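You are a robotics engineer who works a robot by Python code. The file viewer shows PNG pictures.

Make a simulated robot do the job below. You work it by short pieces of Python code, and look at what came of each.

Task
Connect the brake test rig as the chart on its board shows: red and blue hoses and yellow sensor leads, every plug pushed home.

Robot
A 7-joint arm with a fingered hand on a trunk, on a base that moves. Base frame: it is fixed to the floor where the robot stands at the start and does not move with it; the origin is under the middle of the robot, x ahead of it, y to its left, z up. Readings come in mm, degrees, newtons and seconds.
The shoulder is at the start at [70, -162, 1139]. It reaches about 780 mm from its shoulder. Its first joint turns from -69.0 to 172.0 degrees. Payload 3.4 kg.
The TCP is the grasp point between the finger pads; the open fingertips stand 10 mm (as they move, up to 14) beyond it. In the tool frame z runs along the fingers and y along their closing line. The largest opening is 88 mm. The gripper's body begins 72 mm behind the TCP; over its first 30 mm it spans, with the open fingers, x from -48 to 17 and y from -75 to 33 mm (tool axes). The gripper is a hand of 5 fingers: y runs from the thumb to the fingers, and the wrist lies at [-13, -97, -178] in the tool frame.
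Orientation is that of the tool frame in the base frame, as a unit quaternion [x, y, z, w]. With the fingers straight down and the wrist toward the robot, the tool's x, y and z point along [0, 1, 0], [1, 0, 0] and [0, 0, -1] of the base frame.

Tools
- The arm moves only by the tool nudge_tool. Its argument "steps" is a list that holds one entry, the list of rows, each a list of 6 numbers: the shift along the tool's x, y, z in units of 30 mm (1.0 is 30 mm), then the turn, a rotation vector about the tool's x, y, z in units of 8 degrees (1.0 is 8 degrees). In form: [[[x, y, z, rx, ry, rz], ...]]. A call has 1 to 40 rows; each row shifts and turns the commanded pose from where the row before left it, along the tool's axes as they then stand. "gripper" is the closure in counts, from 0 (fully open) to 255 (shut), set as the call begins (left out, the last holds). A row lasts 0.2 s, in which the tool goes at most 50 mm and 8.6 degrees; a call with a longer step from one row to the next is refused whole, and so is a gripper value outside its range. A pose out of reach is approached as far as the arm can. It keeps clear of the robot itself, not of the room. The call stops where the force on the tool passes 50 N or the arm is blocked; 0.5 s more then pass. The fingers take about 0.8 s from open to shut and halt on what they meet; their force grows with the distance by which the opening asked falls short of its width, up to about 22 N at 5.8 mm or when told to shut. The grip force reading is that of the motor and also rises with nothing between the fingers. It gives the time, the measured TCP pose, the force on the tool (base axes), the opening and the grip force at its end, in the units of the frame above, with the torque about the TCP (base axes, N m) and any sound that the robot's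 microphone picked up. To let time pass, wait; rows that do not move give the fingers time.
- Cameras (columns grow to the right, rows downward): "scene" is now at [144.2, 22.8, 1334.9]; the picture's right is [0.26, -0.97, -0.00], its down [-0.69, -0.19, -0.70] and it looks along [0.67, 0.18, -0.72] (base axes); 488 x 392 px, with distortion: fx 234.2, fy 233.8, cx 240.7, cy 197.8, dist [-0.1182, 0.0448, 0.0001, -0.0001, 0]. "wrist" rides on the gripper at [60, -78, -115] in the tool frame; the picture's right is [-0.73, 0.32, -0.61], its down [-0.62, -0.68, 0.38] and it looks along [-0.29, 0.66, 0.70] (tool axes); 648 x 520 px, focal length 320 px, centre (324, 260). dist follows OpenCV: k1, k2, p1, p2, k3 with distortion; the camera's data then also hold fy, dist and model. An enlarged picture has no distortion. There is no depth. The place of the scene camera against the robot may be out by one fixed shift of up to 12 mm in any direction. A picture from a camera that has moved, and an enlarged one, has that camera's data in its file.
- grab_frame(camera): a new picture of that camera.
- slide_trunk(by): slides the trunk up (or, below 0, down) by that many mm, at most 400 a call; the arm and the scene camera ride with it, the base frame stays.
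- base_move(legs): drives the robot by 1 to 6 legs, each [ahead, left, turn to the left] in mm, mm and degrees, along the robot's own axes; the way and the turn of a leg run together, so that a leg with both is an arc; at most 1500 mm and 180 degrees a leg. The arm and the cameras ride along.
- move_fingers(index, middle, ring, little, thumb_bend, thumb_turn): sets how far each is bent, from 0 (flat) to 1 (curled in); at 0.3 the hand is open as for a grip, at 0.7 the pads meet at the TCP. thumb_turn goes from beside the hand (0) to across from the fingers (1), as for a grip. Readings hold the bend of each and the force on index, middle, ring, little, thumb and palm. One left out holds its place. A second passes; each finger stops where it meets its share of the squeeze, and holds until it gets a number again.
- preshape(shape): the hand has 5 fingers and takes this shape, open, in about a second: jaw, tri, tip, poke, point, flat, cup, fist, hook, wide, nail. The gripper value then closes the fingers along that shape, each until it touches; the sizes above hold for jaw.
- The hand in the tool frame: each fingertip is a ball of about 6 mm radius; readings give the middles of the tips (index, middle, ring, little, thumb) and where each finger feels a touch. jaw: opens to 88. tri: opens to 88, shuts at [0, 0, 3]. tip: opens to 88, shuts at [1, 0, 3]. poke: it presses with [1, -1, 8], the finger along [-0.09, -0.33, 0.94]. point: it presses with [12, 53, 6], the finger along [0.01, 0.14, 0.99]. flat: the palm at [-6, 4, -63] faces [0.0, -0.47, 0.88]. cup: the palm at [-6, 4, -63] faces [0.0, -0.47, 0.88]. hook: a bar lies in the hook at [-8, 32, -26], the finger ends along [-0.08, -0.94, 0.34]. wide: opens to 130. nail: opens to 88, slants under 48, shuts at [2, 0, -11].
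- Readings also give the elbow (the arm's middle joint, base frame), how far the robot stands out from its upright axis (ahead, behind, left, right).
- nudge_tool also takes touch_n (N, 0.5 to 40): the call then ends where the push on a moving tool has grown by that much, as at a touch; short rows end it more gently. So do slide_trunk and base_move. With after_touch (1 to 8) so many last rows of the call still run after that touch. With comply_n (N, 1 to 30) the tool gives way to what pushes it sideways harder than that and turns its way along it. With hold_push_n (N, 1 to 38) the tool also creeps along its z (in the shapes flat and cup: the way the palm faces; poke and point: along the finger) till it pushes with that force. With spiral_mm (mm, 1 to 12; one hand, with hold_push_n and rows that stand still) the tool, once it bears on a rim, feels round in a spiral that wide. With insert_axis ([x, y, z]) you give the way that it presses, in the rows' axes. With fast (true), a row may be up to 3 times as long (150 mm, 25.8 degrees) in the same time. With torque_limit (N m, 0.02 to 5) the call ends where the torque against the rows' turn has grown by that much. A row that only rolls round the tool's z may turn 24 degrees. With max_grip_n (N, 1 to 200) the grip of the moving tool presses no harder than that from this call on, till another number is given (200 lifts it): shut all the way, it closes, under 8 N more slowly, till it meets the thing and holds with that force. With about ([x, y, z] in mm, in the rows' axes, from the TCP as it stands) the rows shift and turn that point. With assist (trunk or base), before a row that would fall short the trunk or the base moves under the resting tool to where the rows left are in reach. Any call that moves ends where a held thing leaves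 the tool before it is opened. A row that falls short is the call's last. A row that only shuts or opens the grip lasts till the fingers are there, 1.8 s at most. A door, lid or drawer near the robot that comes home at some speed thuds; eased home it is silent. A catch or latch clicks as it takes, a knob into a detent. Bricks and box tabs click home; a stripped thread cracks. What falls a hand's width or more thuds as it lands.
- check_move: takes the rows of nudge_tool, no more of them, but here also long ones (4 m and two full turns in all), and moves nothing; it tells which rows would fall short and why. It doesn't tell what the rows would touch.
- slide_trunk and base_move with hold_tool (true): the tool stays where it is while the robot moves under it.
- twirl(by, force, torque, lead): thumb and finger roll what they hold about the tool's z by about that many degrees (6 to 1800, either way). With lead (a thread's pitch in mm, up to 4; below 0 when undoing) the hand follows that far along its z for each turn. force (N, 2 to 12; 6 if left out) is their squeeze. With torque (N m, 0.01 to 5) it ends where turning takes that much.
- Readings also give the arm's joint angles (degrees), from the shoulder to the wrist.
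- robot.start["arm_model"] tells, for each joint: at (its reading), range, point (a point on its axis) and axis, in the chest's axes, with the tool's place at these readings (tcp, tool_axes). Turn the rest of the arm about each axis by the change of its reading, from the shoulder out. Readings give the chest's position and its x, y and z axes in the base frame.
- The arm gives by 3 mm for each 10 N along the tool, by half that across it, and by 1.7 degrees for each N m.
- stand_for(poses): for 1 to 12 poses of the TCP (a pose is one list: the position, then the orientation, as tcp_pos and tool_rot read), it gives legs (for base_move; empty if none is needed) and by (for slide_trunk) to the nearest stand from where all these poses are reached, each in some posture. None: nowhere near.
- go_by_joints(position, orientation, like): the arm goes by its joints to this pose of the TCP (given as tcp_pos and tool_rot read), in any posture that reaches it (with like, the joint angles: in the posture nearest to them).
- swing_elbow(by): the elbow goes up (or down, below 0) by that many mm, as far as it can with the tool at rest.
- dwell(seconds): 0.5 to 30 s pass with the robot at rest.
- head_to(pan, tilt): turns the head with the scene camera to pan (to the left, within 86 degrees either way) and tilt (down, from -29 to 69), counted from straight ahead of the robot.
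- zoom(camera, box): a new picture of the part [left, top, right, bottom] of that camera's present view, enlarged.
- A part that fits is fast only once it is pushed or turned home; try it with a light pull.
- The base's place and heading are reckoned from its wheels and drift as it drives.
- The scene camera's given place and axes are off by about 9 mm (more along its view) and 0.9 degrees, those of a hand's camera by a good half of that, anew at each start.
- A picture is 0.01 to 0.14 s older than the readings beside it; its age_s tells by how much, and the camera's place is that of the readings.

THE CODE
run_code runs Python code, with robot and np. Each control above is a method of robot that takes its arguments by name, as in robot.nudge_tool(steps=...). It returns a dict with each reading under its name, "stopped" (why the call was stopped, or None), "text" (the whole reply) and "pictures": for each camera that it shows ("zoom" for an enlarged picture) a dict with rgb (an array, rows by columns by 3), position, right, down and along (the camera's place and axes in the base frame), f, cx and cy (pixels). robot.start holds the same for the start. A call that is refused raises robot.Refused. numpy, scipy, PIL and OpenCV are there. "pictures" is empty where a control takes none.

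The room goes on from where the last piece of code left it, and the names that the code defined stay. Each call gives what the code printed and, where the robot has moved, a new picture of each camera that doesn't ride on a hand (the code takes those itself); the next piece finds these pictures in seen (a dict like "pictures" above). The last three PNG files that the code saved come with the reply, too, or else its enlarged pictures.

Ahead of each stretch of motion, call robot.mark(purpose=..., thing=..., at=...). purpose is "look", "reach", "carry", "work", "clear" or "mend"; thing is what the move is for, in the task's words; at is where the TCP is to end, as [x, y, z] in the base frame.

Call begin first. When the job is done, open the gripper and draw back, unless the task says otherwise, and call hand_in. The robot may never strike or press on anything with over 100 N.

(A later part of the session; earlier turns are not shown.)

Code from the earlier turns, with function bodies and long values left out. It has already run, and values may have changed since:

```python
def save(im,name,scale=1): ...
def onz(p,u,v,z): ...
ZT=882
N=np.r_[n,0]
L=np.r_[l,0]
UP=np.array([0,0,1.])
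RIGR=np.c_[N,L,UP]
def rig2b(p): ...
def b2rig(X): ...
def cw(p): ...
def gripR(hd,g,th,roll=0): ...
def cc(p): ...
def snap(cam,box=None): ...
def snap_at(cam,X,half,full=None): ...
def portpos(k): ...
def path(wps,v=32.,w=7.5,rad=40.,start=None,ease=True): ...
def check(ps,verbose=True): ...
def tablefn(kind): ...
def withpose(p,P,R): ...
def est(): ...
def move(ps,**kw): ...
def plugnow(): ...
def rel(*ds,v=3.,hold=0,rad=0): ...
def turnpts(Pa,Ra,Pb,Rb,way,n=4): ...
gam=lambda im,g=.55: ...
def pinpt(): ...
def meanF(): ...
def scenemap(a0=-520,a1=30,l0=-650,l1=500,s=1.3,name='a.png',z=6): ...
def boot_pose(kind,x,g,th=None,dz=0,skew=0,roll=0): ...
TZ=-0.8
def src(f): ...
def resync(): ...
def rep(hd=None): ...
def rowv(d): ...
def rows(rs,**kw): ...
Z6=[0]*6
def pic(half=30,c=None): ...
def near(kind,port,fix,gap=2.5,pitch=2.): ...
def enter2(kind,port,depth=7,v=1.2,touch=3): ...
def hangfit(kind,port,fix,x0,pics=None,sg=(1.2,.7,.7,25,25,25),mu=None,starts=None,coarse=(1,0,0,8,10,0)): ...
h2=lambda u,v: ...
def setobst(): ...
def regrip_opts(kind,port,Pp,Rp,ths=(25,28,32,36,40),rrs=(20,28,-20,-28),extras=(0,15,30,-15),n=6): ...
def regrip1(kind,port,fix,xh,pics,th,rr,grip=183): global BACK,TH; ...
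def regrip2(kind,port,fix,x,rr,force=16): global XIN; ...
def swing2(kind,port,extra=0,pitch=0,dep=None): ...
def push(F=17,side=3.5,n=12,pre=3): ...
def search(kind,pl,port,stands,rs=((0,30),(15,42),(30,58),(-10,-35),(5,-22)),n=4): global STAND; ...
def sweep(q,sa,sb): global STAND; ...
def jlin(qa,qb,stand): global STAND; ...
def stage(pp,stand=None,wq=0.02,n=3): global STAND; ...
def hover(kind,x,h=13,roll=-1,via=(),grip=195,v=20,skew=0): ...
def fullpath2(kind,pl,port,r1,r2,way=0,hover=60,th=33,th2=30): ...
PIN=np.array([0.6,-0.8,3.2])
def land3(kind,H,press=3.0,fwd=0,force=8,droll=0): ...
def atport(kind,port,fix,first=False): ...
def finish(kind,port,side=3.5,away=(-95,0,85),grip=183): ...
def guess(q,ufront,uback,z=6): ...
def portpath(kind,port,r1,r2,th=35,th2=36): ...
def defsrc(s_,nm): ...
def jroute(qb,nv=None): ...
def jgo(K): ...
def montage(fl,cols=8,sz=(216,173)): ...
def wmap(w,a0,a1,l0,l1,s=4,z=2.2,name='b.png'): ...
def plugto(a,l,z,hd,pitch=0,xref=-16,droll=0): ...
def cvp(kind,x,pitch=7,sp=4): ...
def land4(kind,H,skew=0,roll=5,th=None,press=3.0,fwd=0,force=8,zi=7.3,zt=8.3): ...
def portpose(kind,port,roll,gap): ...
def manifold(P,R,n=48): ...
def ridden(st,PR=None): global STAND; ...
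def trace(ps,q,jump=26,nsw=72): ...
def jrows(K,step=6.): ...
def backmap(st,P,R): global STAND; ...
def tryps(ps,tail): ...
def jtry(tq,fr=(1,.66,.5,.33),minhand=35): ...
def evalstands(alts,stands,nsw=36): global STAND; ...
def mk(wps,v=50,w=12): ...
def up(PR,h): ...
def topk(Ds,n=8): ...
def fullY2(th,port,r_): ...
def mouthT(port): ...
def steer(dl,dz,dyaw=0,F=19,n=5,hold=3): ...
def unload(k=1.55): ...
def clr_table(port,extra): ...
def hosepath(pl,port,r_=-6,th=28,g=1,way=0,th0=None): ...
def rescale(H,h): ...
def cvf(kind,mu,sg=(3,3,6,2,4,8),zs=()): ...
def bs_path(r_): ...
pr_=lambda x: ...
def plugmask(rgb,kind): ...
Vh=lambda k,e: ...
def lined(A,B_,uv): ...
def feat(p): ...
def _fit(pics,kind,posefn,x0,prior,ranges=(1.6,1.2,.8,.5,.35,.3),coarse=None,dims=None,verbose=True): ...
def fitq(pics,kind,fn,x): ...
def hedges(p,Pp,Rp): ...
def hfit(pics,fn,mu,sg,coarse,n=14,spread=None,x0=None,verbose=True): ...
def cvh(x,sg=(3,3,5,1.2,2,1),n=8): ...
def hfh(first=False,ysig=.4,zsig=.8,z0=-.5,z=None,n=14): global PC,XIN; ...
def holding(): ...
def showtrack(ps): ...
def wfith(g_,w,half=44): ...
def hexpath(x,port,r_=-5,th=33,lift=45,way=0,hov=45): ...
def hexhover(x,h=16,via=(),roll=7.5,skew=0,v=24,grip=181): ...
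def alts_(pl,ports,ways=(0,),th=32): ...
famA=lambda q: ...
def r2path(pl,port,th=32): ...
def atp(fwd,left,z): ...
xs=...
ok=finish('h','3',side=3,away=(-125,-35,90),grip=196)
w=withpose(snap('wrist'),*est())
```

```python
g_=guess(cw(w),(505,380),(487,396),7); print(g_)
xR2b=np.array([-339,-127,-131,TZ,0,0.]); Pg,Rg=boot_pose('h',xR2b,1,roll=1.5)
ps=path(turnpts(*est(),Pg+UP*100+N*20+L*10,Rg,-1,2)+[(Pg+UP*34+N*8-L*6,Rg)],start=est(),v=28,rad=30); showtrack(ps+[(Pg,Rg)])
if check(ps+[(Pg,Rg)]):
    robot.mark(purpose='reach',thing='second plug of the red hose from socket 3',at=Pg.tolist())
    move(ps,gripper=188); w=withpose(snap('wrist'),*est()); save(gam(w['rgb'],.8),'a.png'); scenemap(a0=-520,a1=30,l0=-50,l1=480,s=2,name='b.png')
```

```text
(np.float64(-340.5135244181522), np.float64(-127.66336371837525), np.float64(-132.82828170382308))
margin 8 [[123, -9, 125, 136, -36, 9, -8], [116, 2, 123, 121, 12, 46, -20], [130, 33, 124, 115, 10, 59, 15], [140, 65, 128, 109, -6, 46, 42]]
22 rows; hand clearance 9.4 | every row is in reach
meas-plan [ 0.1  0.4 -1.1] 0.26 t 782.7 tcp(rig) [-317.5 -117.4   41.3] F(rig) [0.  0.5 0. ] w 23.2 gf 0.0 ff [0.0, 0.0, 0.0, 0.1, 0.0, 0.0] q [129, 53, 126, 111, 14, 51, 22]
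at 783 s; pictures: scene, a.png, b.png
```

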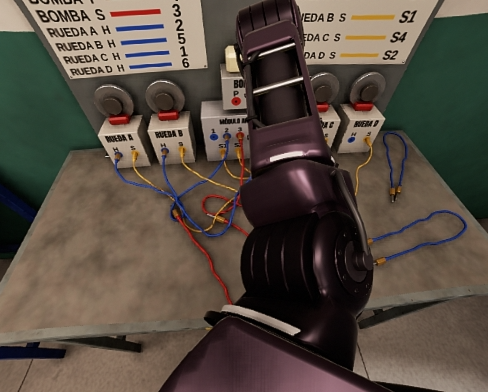

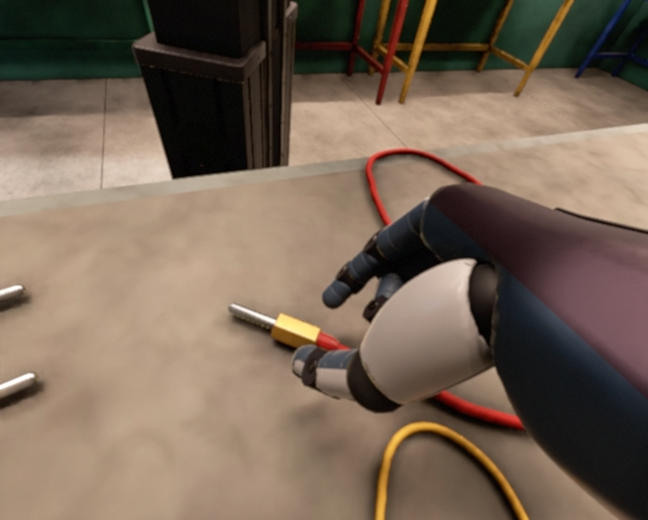

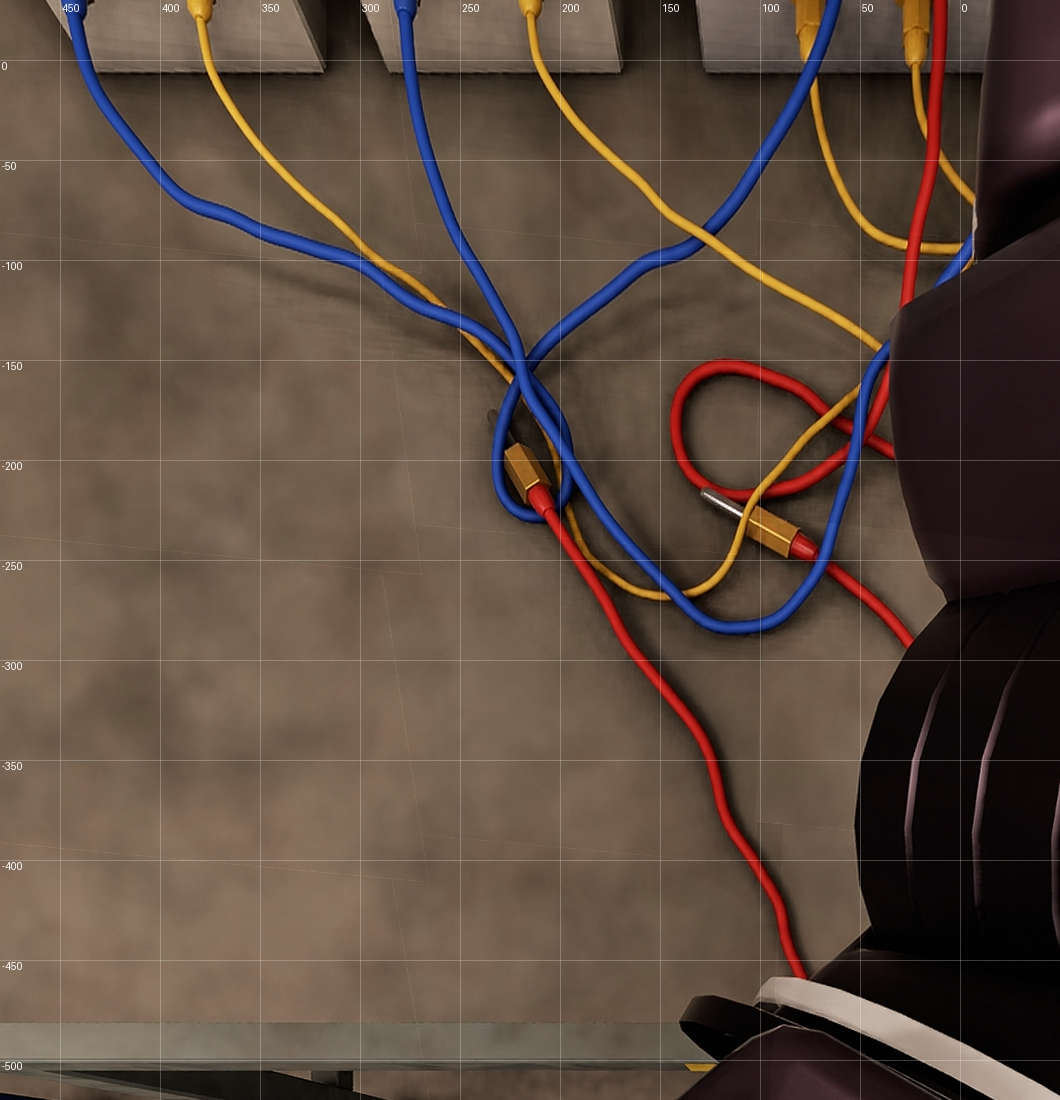

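```python
g_=pinguess(w,(229,307),(274,325)); print(g_); x,im=wfith(g_,w); xR2b=x
if np.abs(x[:2]-g_[:2]).max()<5:
    Pg,Rg=boot_pose('h',x,1,roll=1.5); ps=path([(Pg+UP*14,Rg)],start=est(),v=12)
    if check(ps+[(Pg,Rg)]):
        move(ps); H=cvh(x,sg=(3,3,5,.6,2,1))
        if np.abs(H['d'][:2]).max()<3.5: pick(H,'S','red hose plug onto a lead for a firmer grip, then to BOMBA S',roll=1.5)
```

```text
(np.float64(-335.1532425096533), np.float64(-123.63784254207968), np.float64(-131.8497189211012))
   75.4 [-335.8 -123.5 -131.1   -0.4    0.6   -0.1]
   64.9 [-335.7 -123.6 -131.2   -0.3    1.9   -0.1]
4 rows; hand clearance 9.7 | every row is in reach
meas-plan [ 1.3  1.2 -0.6] 0.31 t 784.3 tcp(rig) [-322.1 -106.9   22. ] F(rig) [-0.4 -0.1 -0.7] w 23.2 gf 0.0 ff [0.1, 0.0, 0.0, 0.0, 0.0, 0.1] q [126, 55, 131, 111, 14, 48, 24]
   82.0 [-335.7 -123.5 -131.3   -0.3    0.7   -0.5]
   67.8 [-335.6 -123.5 -131.4   -0.2    2.2   -0.5]
   66.9 [-336.6 -124.1 -132.2   -0.7    0.5    1.1]
boot - pinch (along,left,up) [  1.67   0.38 -13.77] yaw -0.2
6 rows; hand clearance 6.3 | every row is in reach
meas-plan [-0.8  0.8  1.8] 0.28 t 786.0 tcp(rig) [-323.7 -106.9    7.5] F(rig) [-1.2  0.8  9.4] w 22.4 gf 4.7 ff [6.5, 0.0, 0.1, 0.0, 3.4, 0.1] q [123, 58, 135, 108, 14, 47, 25]
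   mean F(rig) [-1.2 -0.  13.4]
   > touch: [[-2.7, 11.0, 7.1], -, -, -, [-1.5, -11.7, 8.1]]
  tip 0 [ 0.6 10.9  1.6] z 6.67 touch(along,left,up) [ 0.1  0.1 -6.4] f 6.5
  tip 4 [  1.6 -12.    0.6] z 8.6 touch(along,left,up) [ 1.3 -0.1 -8. ] f 3.4
t 787.2 tcp(rig) [-323.6 -106.4    7.7] F(rig) [-1.7  1.4 12.6] w 14.4 gf 9.6 ff [14.9, 0.0, 0.0, 0.0, 8.3, 0.1] q [123, 58, 135, 109, 14, 47, 25]
   mean F(rig) [-0.9  1.2 10.5]
   > touch: [[-1.1, 7.4, 5.8], -, -, -, [0.3, -6.2, 2.5]]
  tip 0 [1.4 9.3 1.9] z 7.6 touch(along,left,up) [-0.   2.  -4.6] f 14.9
  tip 4 [ 1.5 -8.8  1. ] z 8.850000000000001 touch(along,left,up) [-0.2 -2.6 -2. ] f 8.3
t 788.6 tcp(rig) [-323.9 -109.9   38.7] F(rig) [-0.6 -0.3 -0.2] w 12.1 gf 6.6 ff [3.9, 0.0, 0.0, 0.0, 4.2, 0.0] q [129, 53, 127, 113, 16, 49, 22]
   > touch: [[1.5, 4.7, 2.6], -, -, -, [0.6, -5.3, 2.8]]
  tip 0 [1.4 8.2 2.2] z 38.269999999999996 touch(along,left,up) [ 0.3  3.5 -0.2] f 3.9
  tip 4 [ 0.8 -9.8  2. ] z 38.64 touch(along,left,up) [ 0.2 -4.5 -0.9] f 4.2
   66.3 [-0.2 -0.2 -1.7  0.6 -2.7  1.4]
   61.7 [-0.3 -0.  -1.3 -0.8  0.   0.9]
plug axis [-0.655 -0.755  0.042] centre [-336.9 -124.8   36.3] in tool [15.7 -0.3 12.6]
  PC [ 1.06 -0.27  2.52]
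at 789 s; pictures: scene, a.png
```

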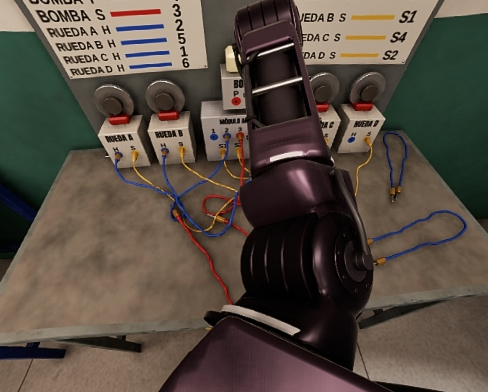

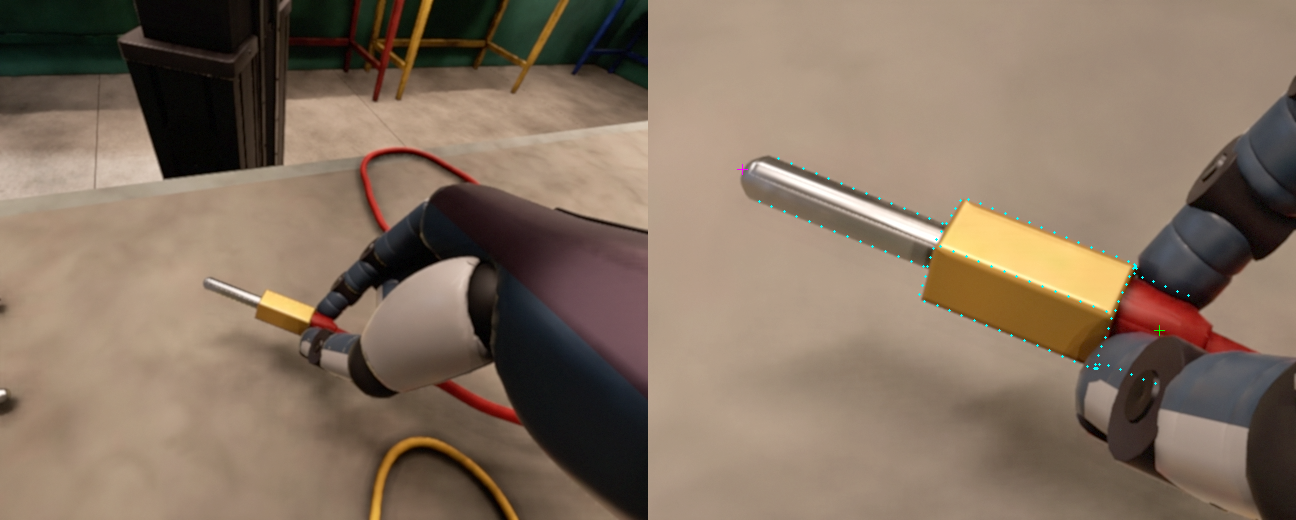

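```python
wp=[plugto(-280,-135,42,-105),plugto(-212,-135,30,-70,xref=-19)]
ps=path(wp,start=est(),v=16,w=6,rad=30)
if check(ps):
    move(ps); rep(-70); im=hfh(z0=-1.5); w=withpose(snap('wrist'),*est()); save(np.hstack([gam(w['rgb'],.8),im]),'a.png'); wmap(w,-300,-120,-260,-60,s=4,z=3)
```

```text
13 rows; hand clearance 33.5 | every row is in reach
meas-plan [ 2.3  1.9 -0.1] 0.49 t 791.5 tcp(rig) [-210.1 -133.    31.8] F(rig) [ 0.3 -0.2 -0.8] w 12.0 gf 6.4 ff [4.0, 0.0, 0.1, 0.0, 4.0, 0.0] q [114, 37, 138, 108, -13, 35, 7]
   > touch: [[1.1, 5.0, 2.8], -, -, -, [1.1, -5.0, 3.2]]
  tip 0 [1.4 8.2 2.2] z 31.88 touch(along,left,up) [ 0.   3.2 -0.6] f 4.0
  tip 4 [  0.8 -10.    3. ] z 31.29 touch(along,left,up) [ 0.3 -5.  -0.1] f 4.0
   77.7 [-0.  -0.  -1.6 -3.6 -4.4  3.2]
plug axis [ 0.276 -0.961  0.029] centre [-204.4 -151.7   29.6] in tool [16.1  1.  12.4]
  PC [ 1.09 -0.16  2.74]
at 792 s; pictures: scene, a.png, b.png
```

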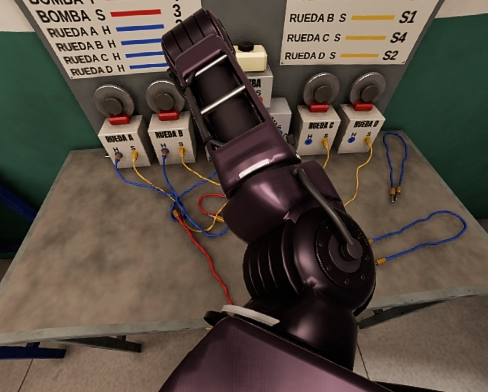

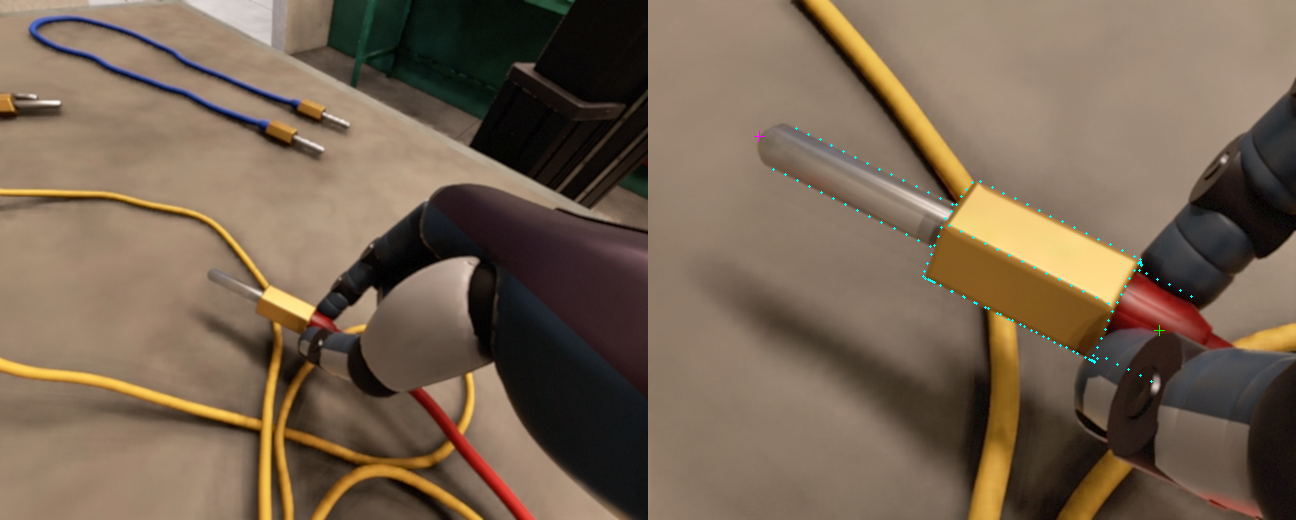

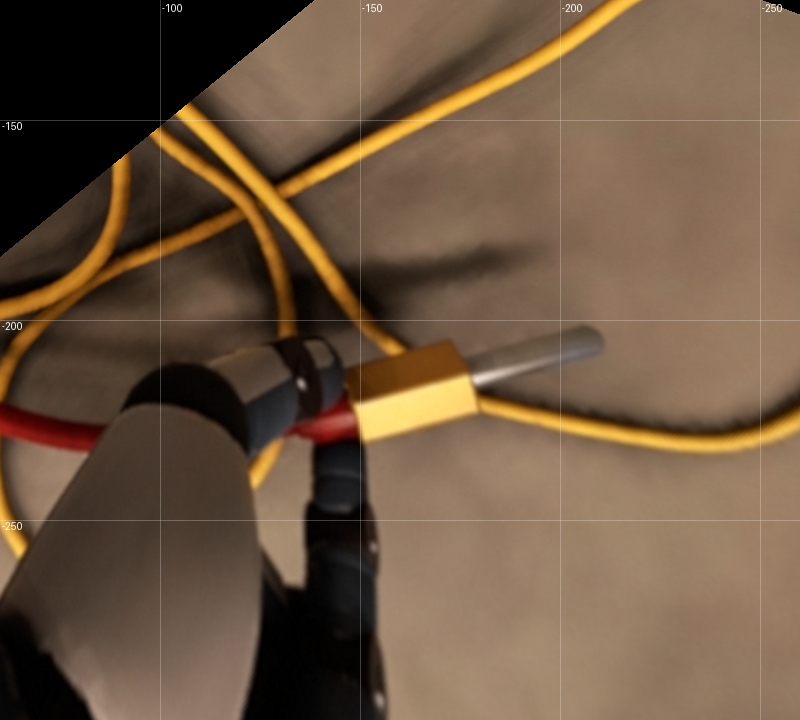

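```python
ps=path([plugto(-196,-143,19,-60,pitch=3,xref=-19.5),plugto(-194,-146,10.3,-58,pitch=4.5,xref=-19.5)],start=est(),v=7,w=4,rad=5)
if check(ps):
    move(ps); rep(-58); im=hfh(z0=-1.5); Pp,Rp=plugnow(); print(b2rig(Pp)); save(im,'b.png')
    P,R=est(); move([(P,R),(P,R),(P+UP*2,R),(P+UP*5,R)],gripper=200); w=withpose(snap('wrist'),*est()); save(np.hstack([gam(w['rgb'],.8),pic(42,Pp+Rp[:,0]*4)]),'a.png')
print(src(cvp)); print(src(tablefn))
```

```text
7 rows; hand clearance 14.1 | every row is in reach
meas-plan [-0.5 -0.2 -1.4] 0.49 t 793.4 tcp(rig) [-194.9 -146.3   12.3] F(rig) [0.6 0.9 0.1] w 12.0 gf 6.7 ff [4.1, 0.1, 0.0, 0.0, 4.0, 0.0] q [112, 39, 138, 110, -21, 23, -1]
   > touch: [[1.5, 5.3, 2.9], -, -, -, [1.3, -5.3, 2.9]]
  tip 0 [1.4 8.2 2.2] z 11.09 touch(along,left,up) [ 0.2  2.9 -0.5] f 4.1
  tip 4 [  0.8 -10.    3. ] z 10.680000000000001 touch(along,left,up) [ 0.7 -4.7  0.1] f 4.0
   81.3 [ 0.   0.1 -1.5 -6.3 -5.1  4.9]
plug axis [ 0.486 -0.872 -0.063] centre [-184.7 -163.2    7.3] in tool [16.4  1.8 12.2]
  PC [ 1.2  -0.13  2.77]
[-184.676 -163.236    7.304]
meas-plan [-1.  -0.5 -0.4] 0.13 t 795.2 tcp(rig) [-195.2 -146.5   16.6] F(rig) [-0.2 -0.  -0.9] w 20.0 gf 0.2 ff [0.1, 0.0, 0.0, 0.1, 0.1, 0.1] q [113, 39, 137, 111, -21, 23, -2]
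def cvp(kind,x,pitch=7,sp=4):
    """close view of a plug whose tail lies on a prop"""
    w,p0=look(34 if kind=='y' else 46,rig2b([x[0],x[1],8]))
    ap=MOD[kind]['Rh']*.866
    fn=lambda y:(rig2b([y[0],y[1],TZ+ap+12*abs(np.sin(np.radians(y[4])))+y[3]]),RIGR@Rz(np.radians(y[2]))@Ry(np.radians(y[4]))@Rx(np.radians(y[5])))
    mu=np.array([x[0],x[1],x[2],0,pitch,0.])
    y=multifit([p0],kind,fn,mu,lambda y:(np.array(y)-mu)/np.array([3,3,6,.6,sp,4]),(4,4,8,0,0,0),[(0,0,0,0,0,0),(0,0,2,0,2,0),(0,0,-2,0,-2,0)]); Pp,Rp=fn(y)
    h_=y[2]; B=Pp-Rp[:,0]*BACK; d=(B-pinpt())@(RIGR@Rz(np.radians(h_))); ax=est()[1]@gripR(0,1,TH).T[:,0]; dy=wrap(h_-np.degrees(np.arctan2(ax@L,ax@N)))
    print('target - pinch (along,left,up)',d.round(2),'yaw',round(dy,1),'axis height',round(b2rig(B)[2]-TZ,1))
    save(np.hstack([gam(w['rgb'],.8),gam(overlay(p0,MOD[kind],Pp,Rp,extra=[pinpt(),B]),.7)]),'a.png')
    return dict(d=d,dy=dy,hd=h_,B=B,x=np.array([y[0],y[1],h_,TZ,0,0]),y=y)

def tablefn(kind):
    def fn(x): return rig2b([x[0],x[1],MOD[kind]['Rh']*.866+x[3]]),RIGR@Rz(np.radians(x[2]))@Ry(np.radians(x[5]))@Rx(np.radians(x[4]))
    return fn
at 795 s; pictures: scene, b.png, a.png
```

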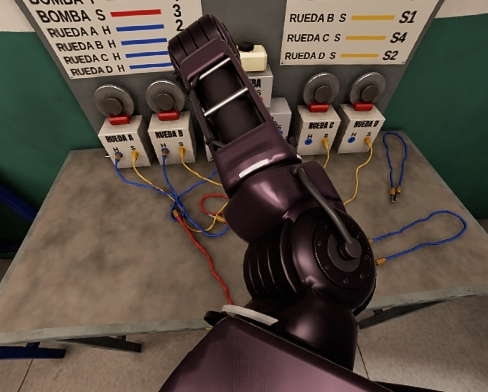

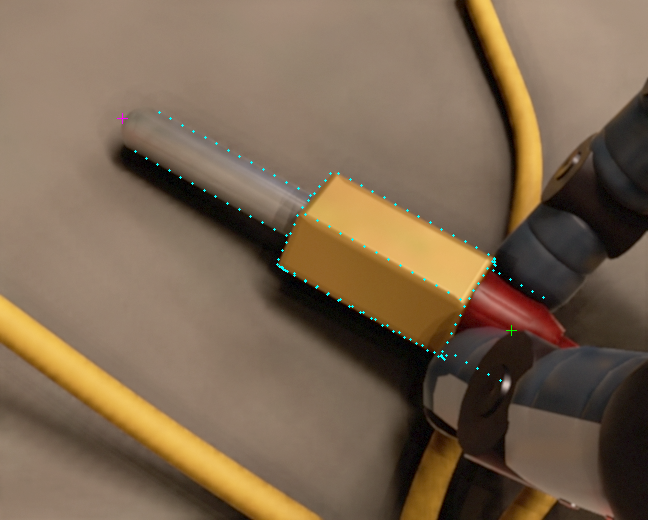

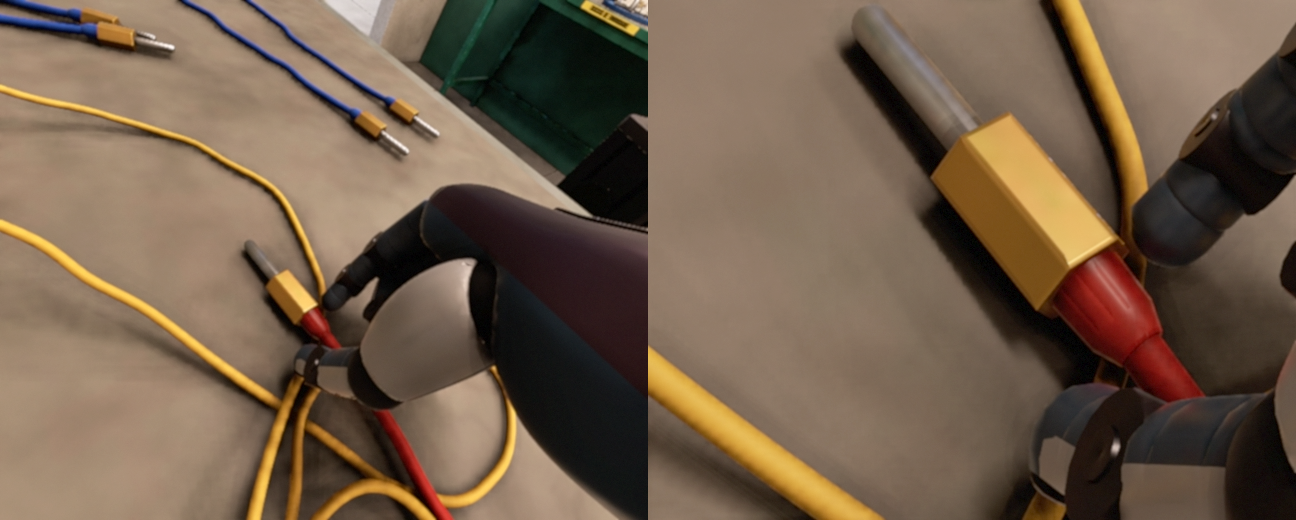

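```python
defsrc('''def propfit(g_,w=None,pitch=4,half=44,n=14):
    w=w or withpose(snap('wrist'),*est()); z=withpose(snap_at('wrist',rig2b([g_[0]+5*np.cos(np.radians(g_[2])),g_[1]+5*np.sin(np.radians(g_[2])),8]),half,w),*est())
    fn=lambda y:(rig2b([y[0],y[1],6.93+12*abs(np.sin(np.radians(y[4])))+y[3]]),RIGR@Rz(np.radians(y[2]))@Ry(np.radians(y[4]))@Rx(np.radians(y[5])))
    y=hfit([z],fn,np.r_[g_[:3],-.5,pitch,0],[4,4,8,.6,4,5],(4,4,8,0,0,0),n=n,spread=[.8,.8,2,.4,2.5,3]); Pp,Rp=fn(y)
    print('axis heights hex/boot',[round(b2rig(Pp-Rp[:,0]*k)[2]+.5,1) for k in (0,5,18)])
    return y,Pp,Rp,gam(overlay(z,MOD['h'],Pp,Rp,extra=[pinpt()]),.7)''','propfit')
g_=pinguess(w,(248,242),(273,275),z=5); print(g_); y,Pp,Rp,im=propfit(g_,w); save(im,'a.png'); wmap(w,-250,-140,-220,-110,s=7,z=2.8)
```

```text
(np.float64(-192.83892770235266), np.float64(-168.35802268059533), np.float64(-85.42653619684484))
   83.3 [-193.1 -169.3  -83.9   -0.2    2.4   -0.6]
   64.1 [-192.5 -170.9  -85.9   -0.3    6.4   -0.3]
   63.3 [-192.7 -169.1  -84.2   -0.     2.4    3.6]
axis heights hex/boot [np.float64(7.7), np.float64(7.9), np.float64(8.4)]
at 795 s; pictures: a.png, b.png
```

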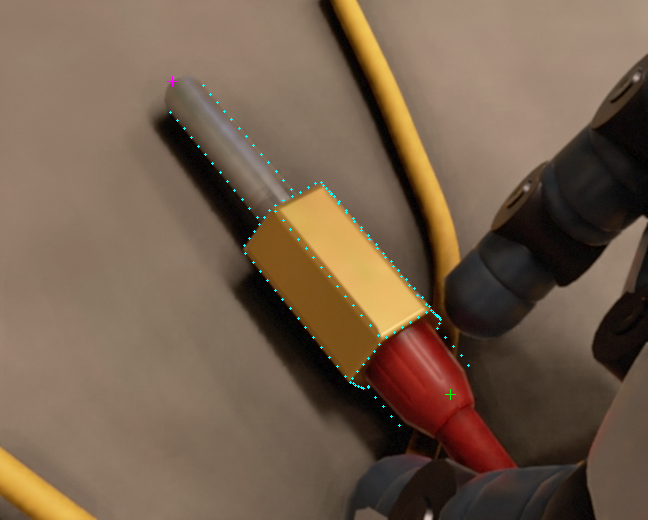

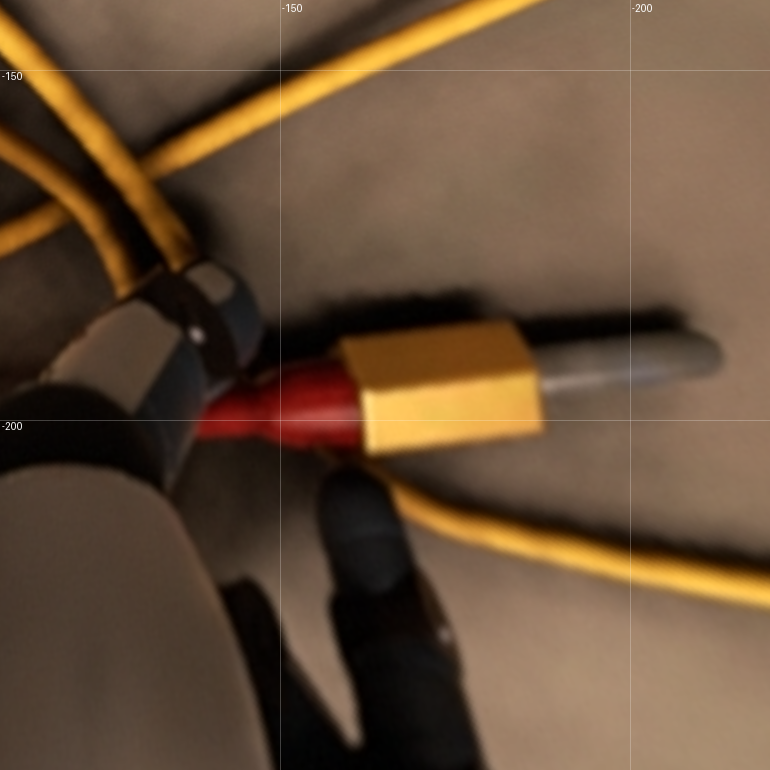

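```python
defsrc('''def indexat(a,l,z,hd,th,roll,tt=(-0.3,21.5,3.3)):
    R=RIGR@gripR(hd,1,th,roll); return rig2b([a,l,z+TZ])-R@np.array(tt),R''','indexat')
robot.mark(purpose='work',thing='draw the yellow lead clear of the red plug',at=indexat(-236,-156,11,-84,28,16)[0].tolist())
P,R=est(); A=indexat(-215.5,-173,22,-84,28,16); B=indexat(-215.5,-173,11.0,-84,28,16)
ps=path([(P+UP*9,R),A,B],start=(P,R),v=8,w=6,rad=6)
if check(ps):
    move(ps,gripper=172); rep(-84); save(pic(45,rig2b([-205,-168,6])),'a.png')
```

```text
10 rows; hand clearance 15.3 | every row is in reach
meas-plan [ 1.3  0.1 -0.9] 0.49 t 797.6 tcp(rig) [-194.4 -169.9   18.4] F(rig) [-0.2 -0.6 -0.4] w 28.0 gf 0.0 ff [0.0, 0.0, 0.0, 0.0, 0.0, 0.0] q [122, 48, 131, 107, -7, 26, 8]
  tip 0 [ 0.4 19.9  2.9] z 11.450000000000001 touch(along,left,up) None f 0.0
  tip 4 [  0.  -20.8   1.9] z 23.150000000000002 touch(along,left,up) None f 0.0
at 798 s; pictures: scene, a.png
```

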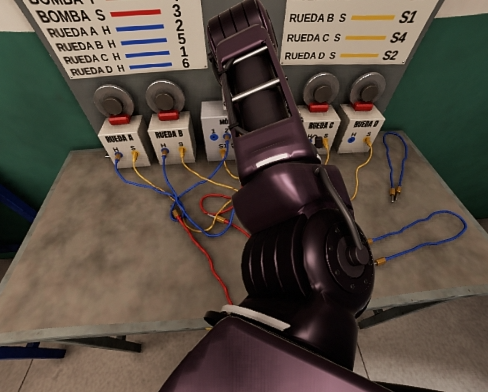

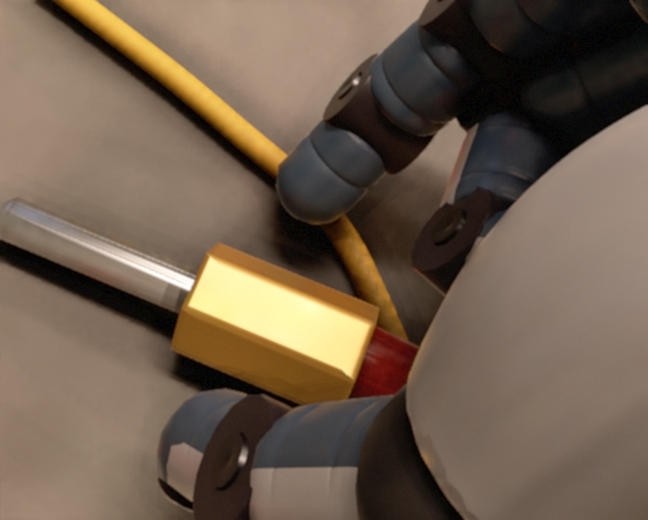

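```python
move(rel((-1,0,-2.6),v=2,hold=2)); rep(-84); F=meanF()[2]; print(F)
if 1.0<F<8:
    dz=max(0,(F-3)*.3)
    move(rel((-9,3,dz),(-19,13,dz),v=3.5)); rep(-84); im=pic(45,rig2b([-205,-168,6])); save(im,'a.png')
```

```text
meas-plan [-1.5 -0.5  0.9] 0.23 t 798.6 tcp(rig) [-197.1 -170.9   16.5] F(rig) [ 0.2 -0.8  2.4] w 28.6 gf 0.0 ff [0.1, 0.0, 0.0, 0.0, 0.1, 0.0] q [121, 48, 131, 107, -7, 26, 8]
   mean F(rig) [-0.2 -0.2  2.6]
  tip 0 [ 0.2 19.4  3.2] z 9.34 touch(along,left,up) None f 0.1
  tip 4 [  0.  -20.8   1.9] z 21.150000000000002 touch(along,left,up) None f 0.1
2.6
meas-plan [-1.5 -0.3 -0.4] 0.02 t 800.5 tcp(rig) [-218.2 -157.9   15.9] F(rig) [ 2.  -0.2  3.3] w 28.8 gf 0.0 ff [0.0, 0.0, 0.0, 0.1, 0.0, 0.0] q [121, 45, 132, 112, -6, 22, 10]
  tip 0 [-0.2 19.8  2.7] z 9.14 touch(along,left,up) None f 0.0
  tip 4 [  0.1 -21.2   3.4] z 19.68 touch(along,left,up) None f 0.0
at 801 s; pictures: scene, a.png
```

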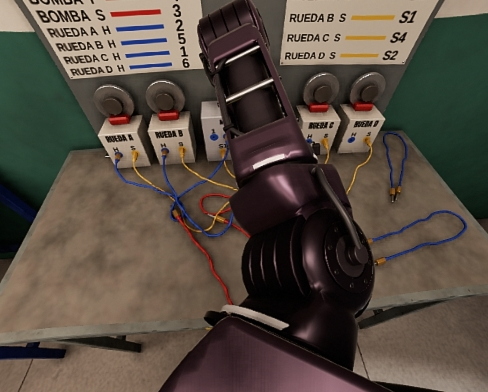

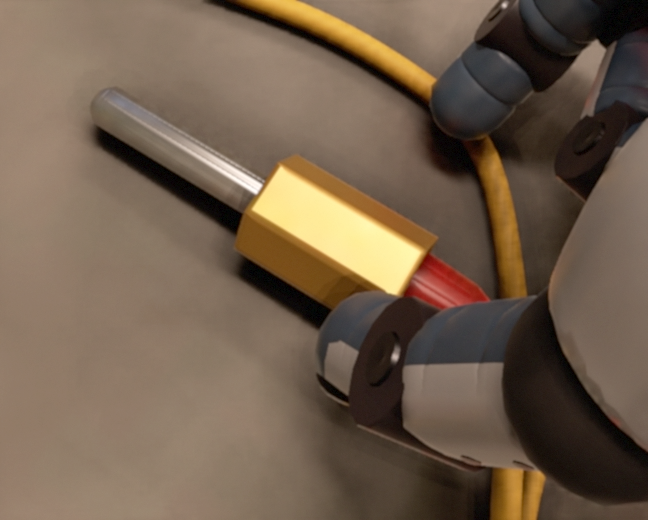

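```python
w=withpose(snap('wrist'),*est()); z=withpose(snap_at('wrist',rig2b([-205,-168,6]),45,w),*est())
A_=b2rig(onz(cw(z),97,105,ZT+5.5)); B_=b2rig(onz(cw(z),255,198,ZT+6)); u=(A_-B_)[:2]/np.linalg.norm((A_-B_)[:2]); g_=np.r_[A_[:2]-u*41.5,np.degrees(np.arctan2(u[1],u[0]))]; print(g_)
y,Pp,Rp,im=propfit(g_,w,pitch=2)
robot.mark(purpose='reach',thing='hex of the red hose plug',at=Pp.tolist())
P,R=est(); Rn=RIGR@gripR(y[2],1,30,10); Pn=Pp-Rp[:,0]*6+UP*17-Rn@PIN
ps=path([(P+UP*12,R),(Pn,Rn)],start=(P,R),v=9,w=5,rad=6)
if check(ps):
    move(ps,gripper=190); w=withpose(snap('wrist'),*est()); y,Pp,Rp,im=propfit(y,w,pitch=y[4]); save(np.hstack([gam(w['rgb'],.8),im]),'a.png'); wmap(w,-260,-150,-220,-110,s=7,z=2.8)
```

```text
[-207.432 -166.295  -91.636]
   76.7 [-207.7 -167.7  -92.4   -0.6    2.3   -0.5]
axis heights hex/boot [np.float64(7.3), np.float64(7.5), np.float64(8.0)]
6 rows; hand clearance 12.4 | every row is in reach
meas-plan [1.6 0.2 0.9] 0.39 t 802.1 tcp(rig) [-207.1 -159.7   27.2] F(rig) [-0.4 -0.1 -0.2] w 23.2 gf 0.0 ff [0.0, 0.0, 0.0, 0.1, 0.1, 0.1] q [121, 47, 132, 103, -5, 38, 14]
   74.8 [-207.4 -168.5  -92.6   -0.4    2.3   -0.2]
   73.8 [-207.4 -168.6  -92.8   -0.5    2.    -2.1]
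   28.8 [-210.2 -169.1  -89.6   -0.6    3.9    0.6]
axis heights hex/boot [np.float64(7.5), np.float64(7.7), np.float64(8.3)]
at 802 s; pictures: scene, a.png, b.png
```

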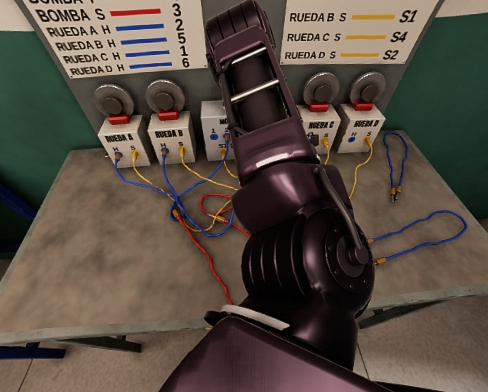

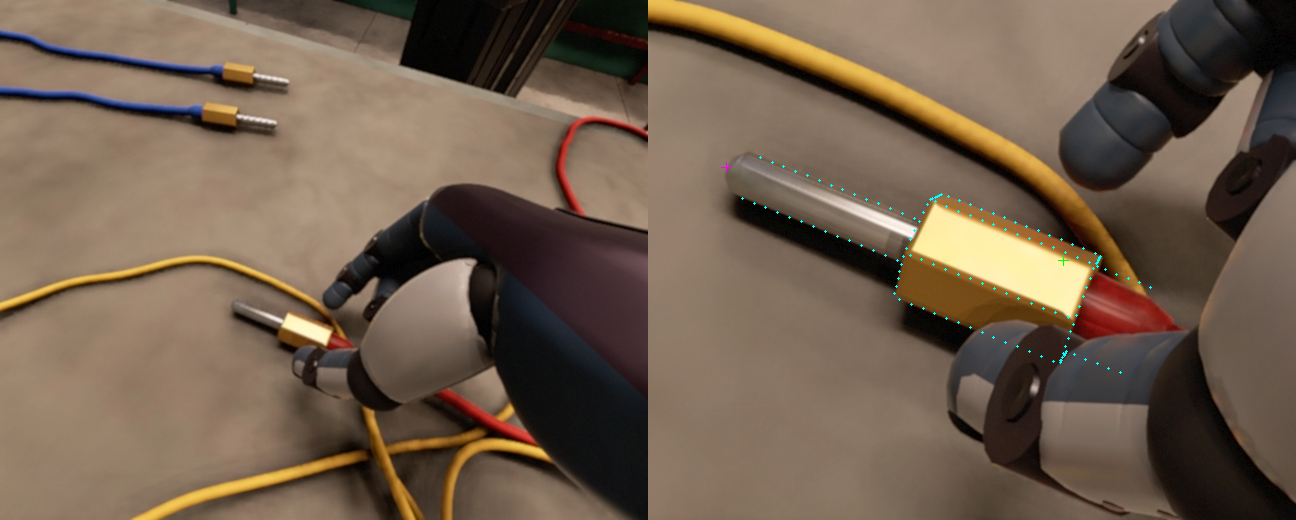

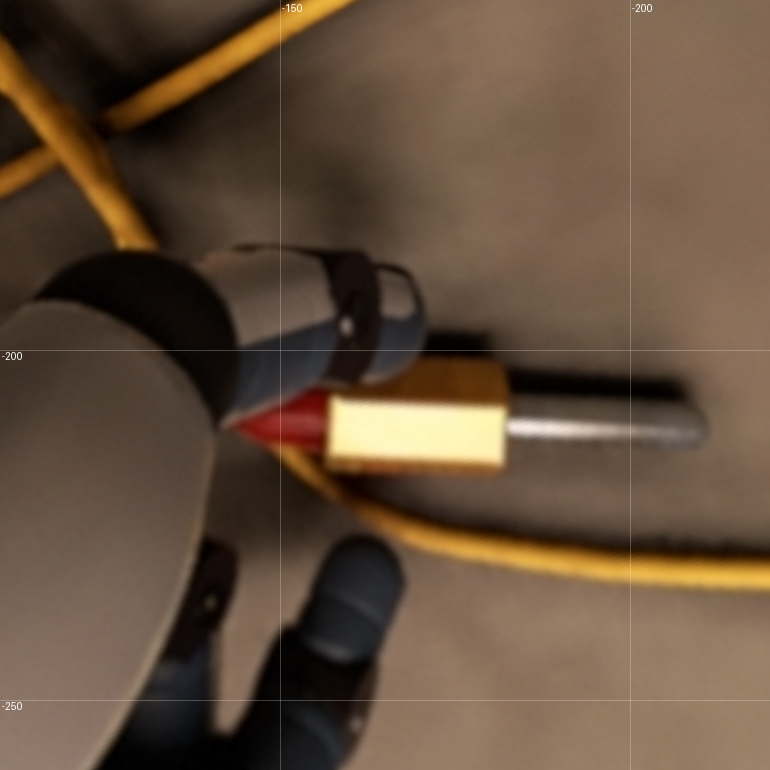

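```python
hd=-89.; hv=RIGR@np.array([np.cos(np.radians(y[2])),np.sin(np.radians(y[2])),0]); lv=np.cross(UP,hv); Rn=RIGR@gripR(hd,1,30,16)
def ati(fwd,left,z,tt=(0.3,14.8,3.3)):
    X=Pp+hv*fwd+lv*left; X=X+UP*(z+TZ-b2rig(X)[2]); return X-Rn@np.array(tt),Rn
ps=path([ati(2,-14,15),ati(2,-13,10),ati(2,-10.5,7.5),ati(2,-9.5,6.3)],start=est(),v=3.5,w=4,rad=1.5,ease=False)+[ati(2,-9.5,4.8)]*3
if check(ps):
    move(ps,gripper=207,max_grip_n=8); rep(hd); save(pic(36,Pp+hv*4),'a.png')
```

```text
9 rows; hand clearance 6.8 | every row is in reach
meas-plan [-2.7  0.9  1.7] 0.56 t 804.1 tcp(rig) [-206.5 -166.9   11.3] F(rig) [-1.3  0.8  5.7] w 15.8 gf 0.1 ff [0.9, 0.1, 0.0, 0.0, 0.1, 0.1] q [119, 48, 133, 106, -6, 28, 14]
   mean F(rig) [-1.2  1.   6.2]
   > touch: [[-3.9, 12.6, 8.4], -, -, -, -]
  tip 0 [ 0.2 12.   3.3] z 7.109999999999999 touch(along,left,up) [-1.   1.2 -6.4] f 0.9
  tip 4 [  0.4 -14.5   2.2] z 15.350000000000001 touch(along,left,up) None f 0.1
at 804 s; pictures: scene, a.png
```

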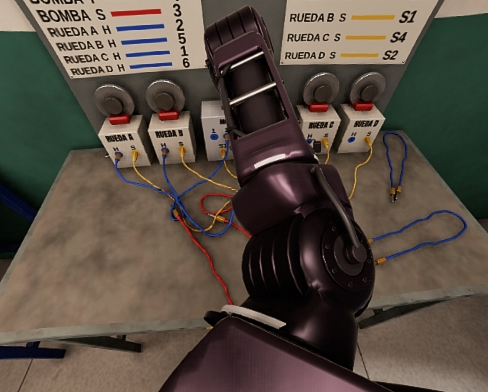

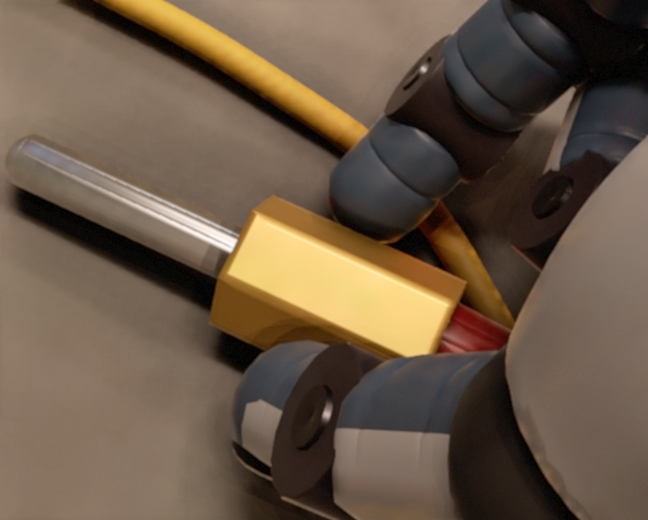

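```python
rows([Z6]*4,gripper=255,max_grip_n=9); rep(hd); im0=pic(36,Pp+hv*4)
robot.mark(purpose='carry',thing='red hose plug to BOMBA S',at=(portpos('S')-N*55).tolist())
F=meanF()[2]; rows([rowv((0,0,F/2.6)),rowv((0,0,3)),rowv((0,0,5)),rowv((0,0,6))],max_grip_n=18); rep(hd)
save(np.hstack([im0,pic(36,pinpt()+hv*4)]),'a.png')
```

```text
t 805.6 tcp(rig) [-206.2 -167.3   10.9] F(rig) [-1.3  0.2  5.7] w 7.6 gf 9.4 ff [8.6, 0.0, 0.0, 0.0, 9.3, 0.0] q [119, 48, 133, 106, -6, 28, 14]
   mean F(rig) [-1.4  0.6  5.8]
   > touch: [[-0.6, 7.3, 5.3], -, -, -, [-0.5, -8.1, 4.0]]
  tip 0 [0.8 8.9 3.1] z 7.819999999999999 touch(along,left,up) [-0.1  2.3 -2.1] f 8.6
  tip 4 [  0.  -12.7   2.4] z 13.92 touch(along,left,up) [ 0.4 -4.  -2.8] f 9.3
STOPPED: stopped in row 4: the held thing left the tool; the commanded pose is now the measured one
t 807.1 tcp(rig) [-202.9 -168.    24.5] F(rig) [-0.6  0.7  0.1] w 0.0 gf 16.8 ff [0.0, 0.0, 0.0, 0.0, 0.0, 0.0] q [122, 46, 130, 107, -6, 28, 13]
  tip 0 [2.1 4.3 3.3] z 22.93 touch(along,left,up) None f 0.0
  tip 4 [-0.8 -5.3  2. ] z 25.26 touch(along,left,up) None f 0.0
at 807 s; pictures: scene, a.png
```

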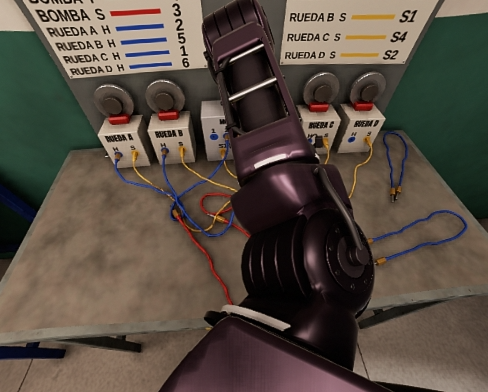

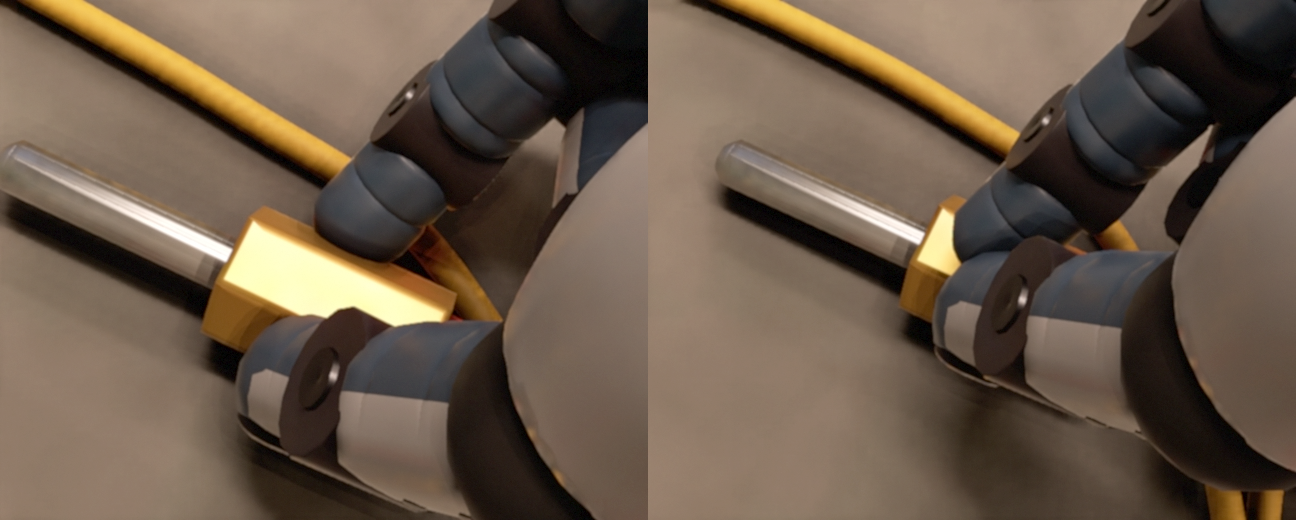

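```python
robot.mark(purpose='mend',thing='red hose plug that slid out of the pinch',at=rig2b([-192,-172,9]).tolist())
resync(); Rn=RIGR@gripR(-90,1,32,1.5); Pn=rig2b([-207,-150,24])-Rn@PIN
move(path([(Pn,Rn)],start=est(),v=8,w=5),gripper=200); w=withpose(snap('wrist'),*est()); y,Pp,Rp,im=propfit(np.array([-206,-169,-91.]),w,pitch=2); save(np.hstack([gam(w['rgb'],.8),im]),'a.png'); wmap(w,-260,-150,-220,-110,s=7,z=2.8)
```

```text
meas-plan [-0.7 -1.   0.5] 0.32 t 808.3 tcp(rig) [-207.9 -148.4   26.5] F(rig) [-0.2 -0.1  0.2] w 19.9 gf 0.2 ff [0.0, 0.0, 0.0, 0.0, 0.0, 0.0] q [115, 46, 138, 96, -6, 50, 13]
   78.3 [-204.4 -169.3  -91.9   -0.3    1.9    0.2]
   52.2 [-204.  -169.2  -92.4   -0.1    1.7    3.9]
   20.6 [-207.6 -171.8  -90.2   -0.5   -2.5   -0.9]
axis heights hex/boot [np.float64(7.5), np.float64(7.7), np.float64(8.1)]
at 808 s; pictures: scene, a.png, b.png
```

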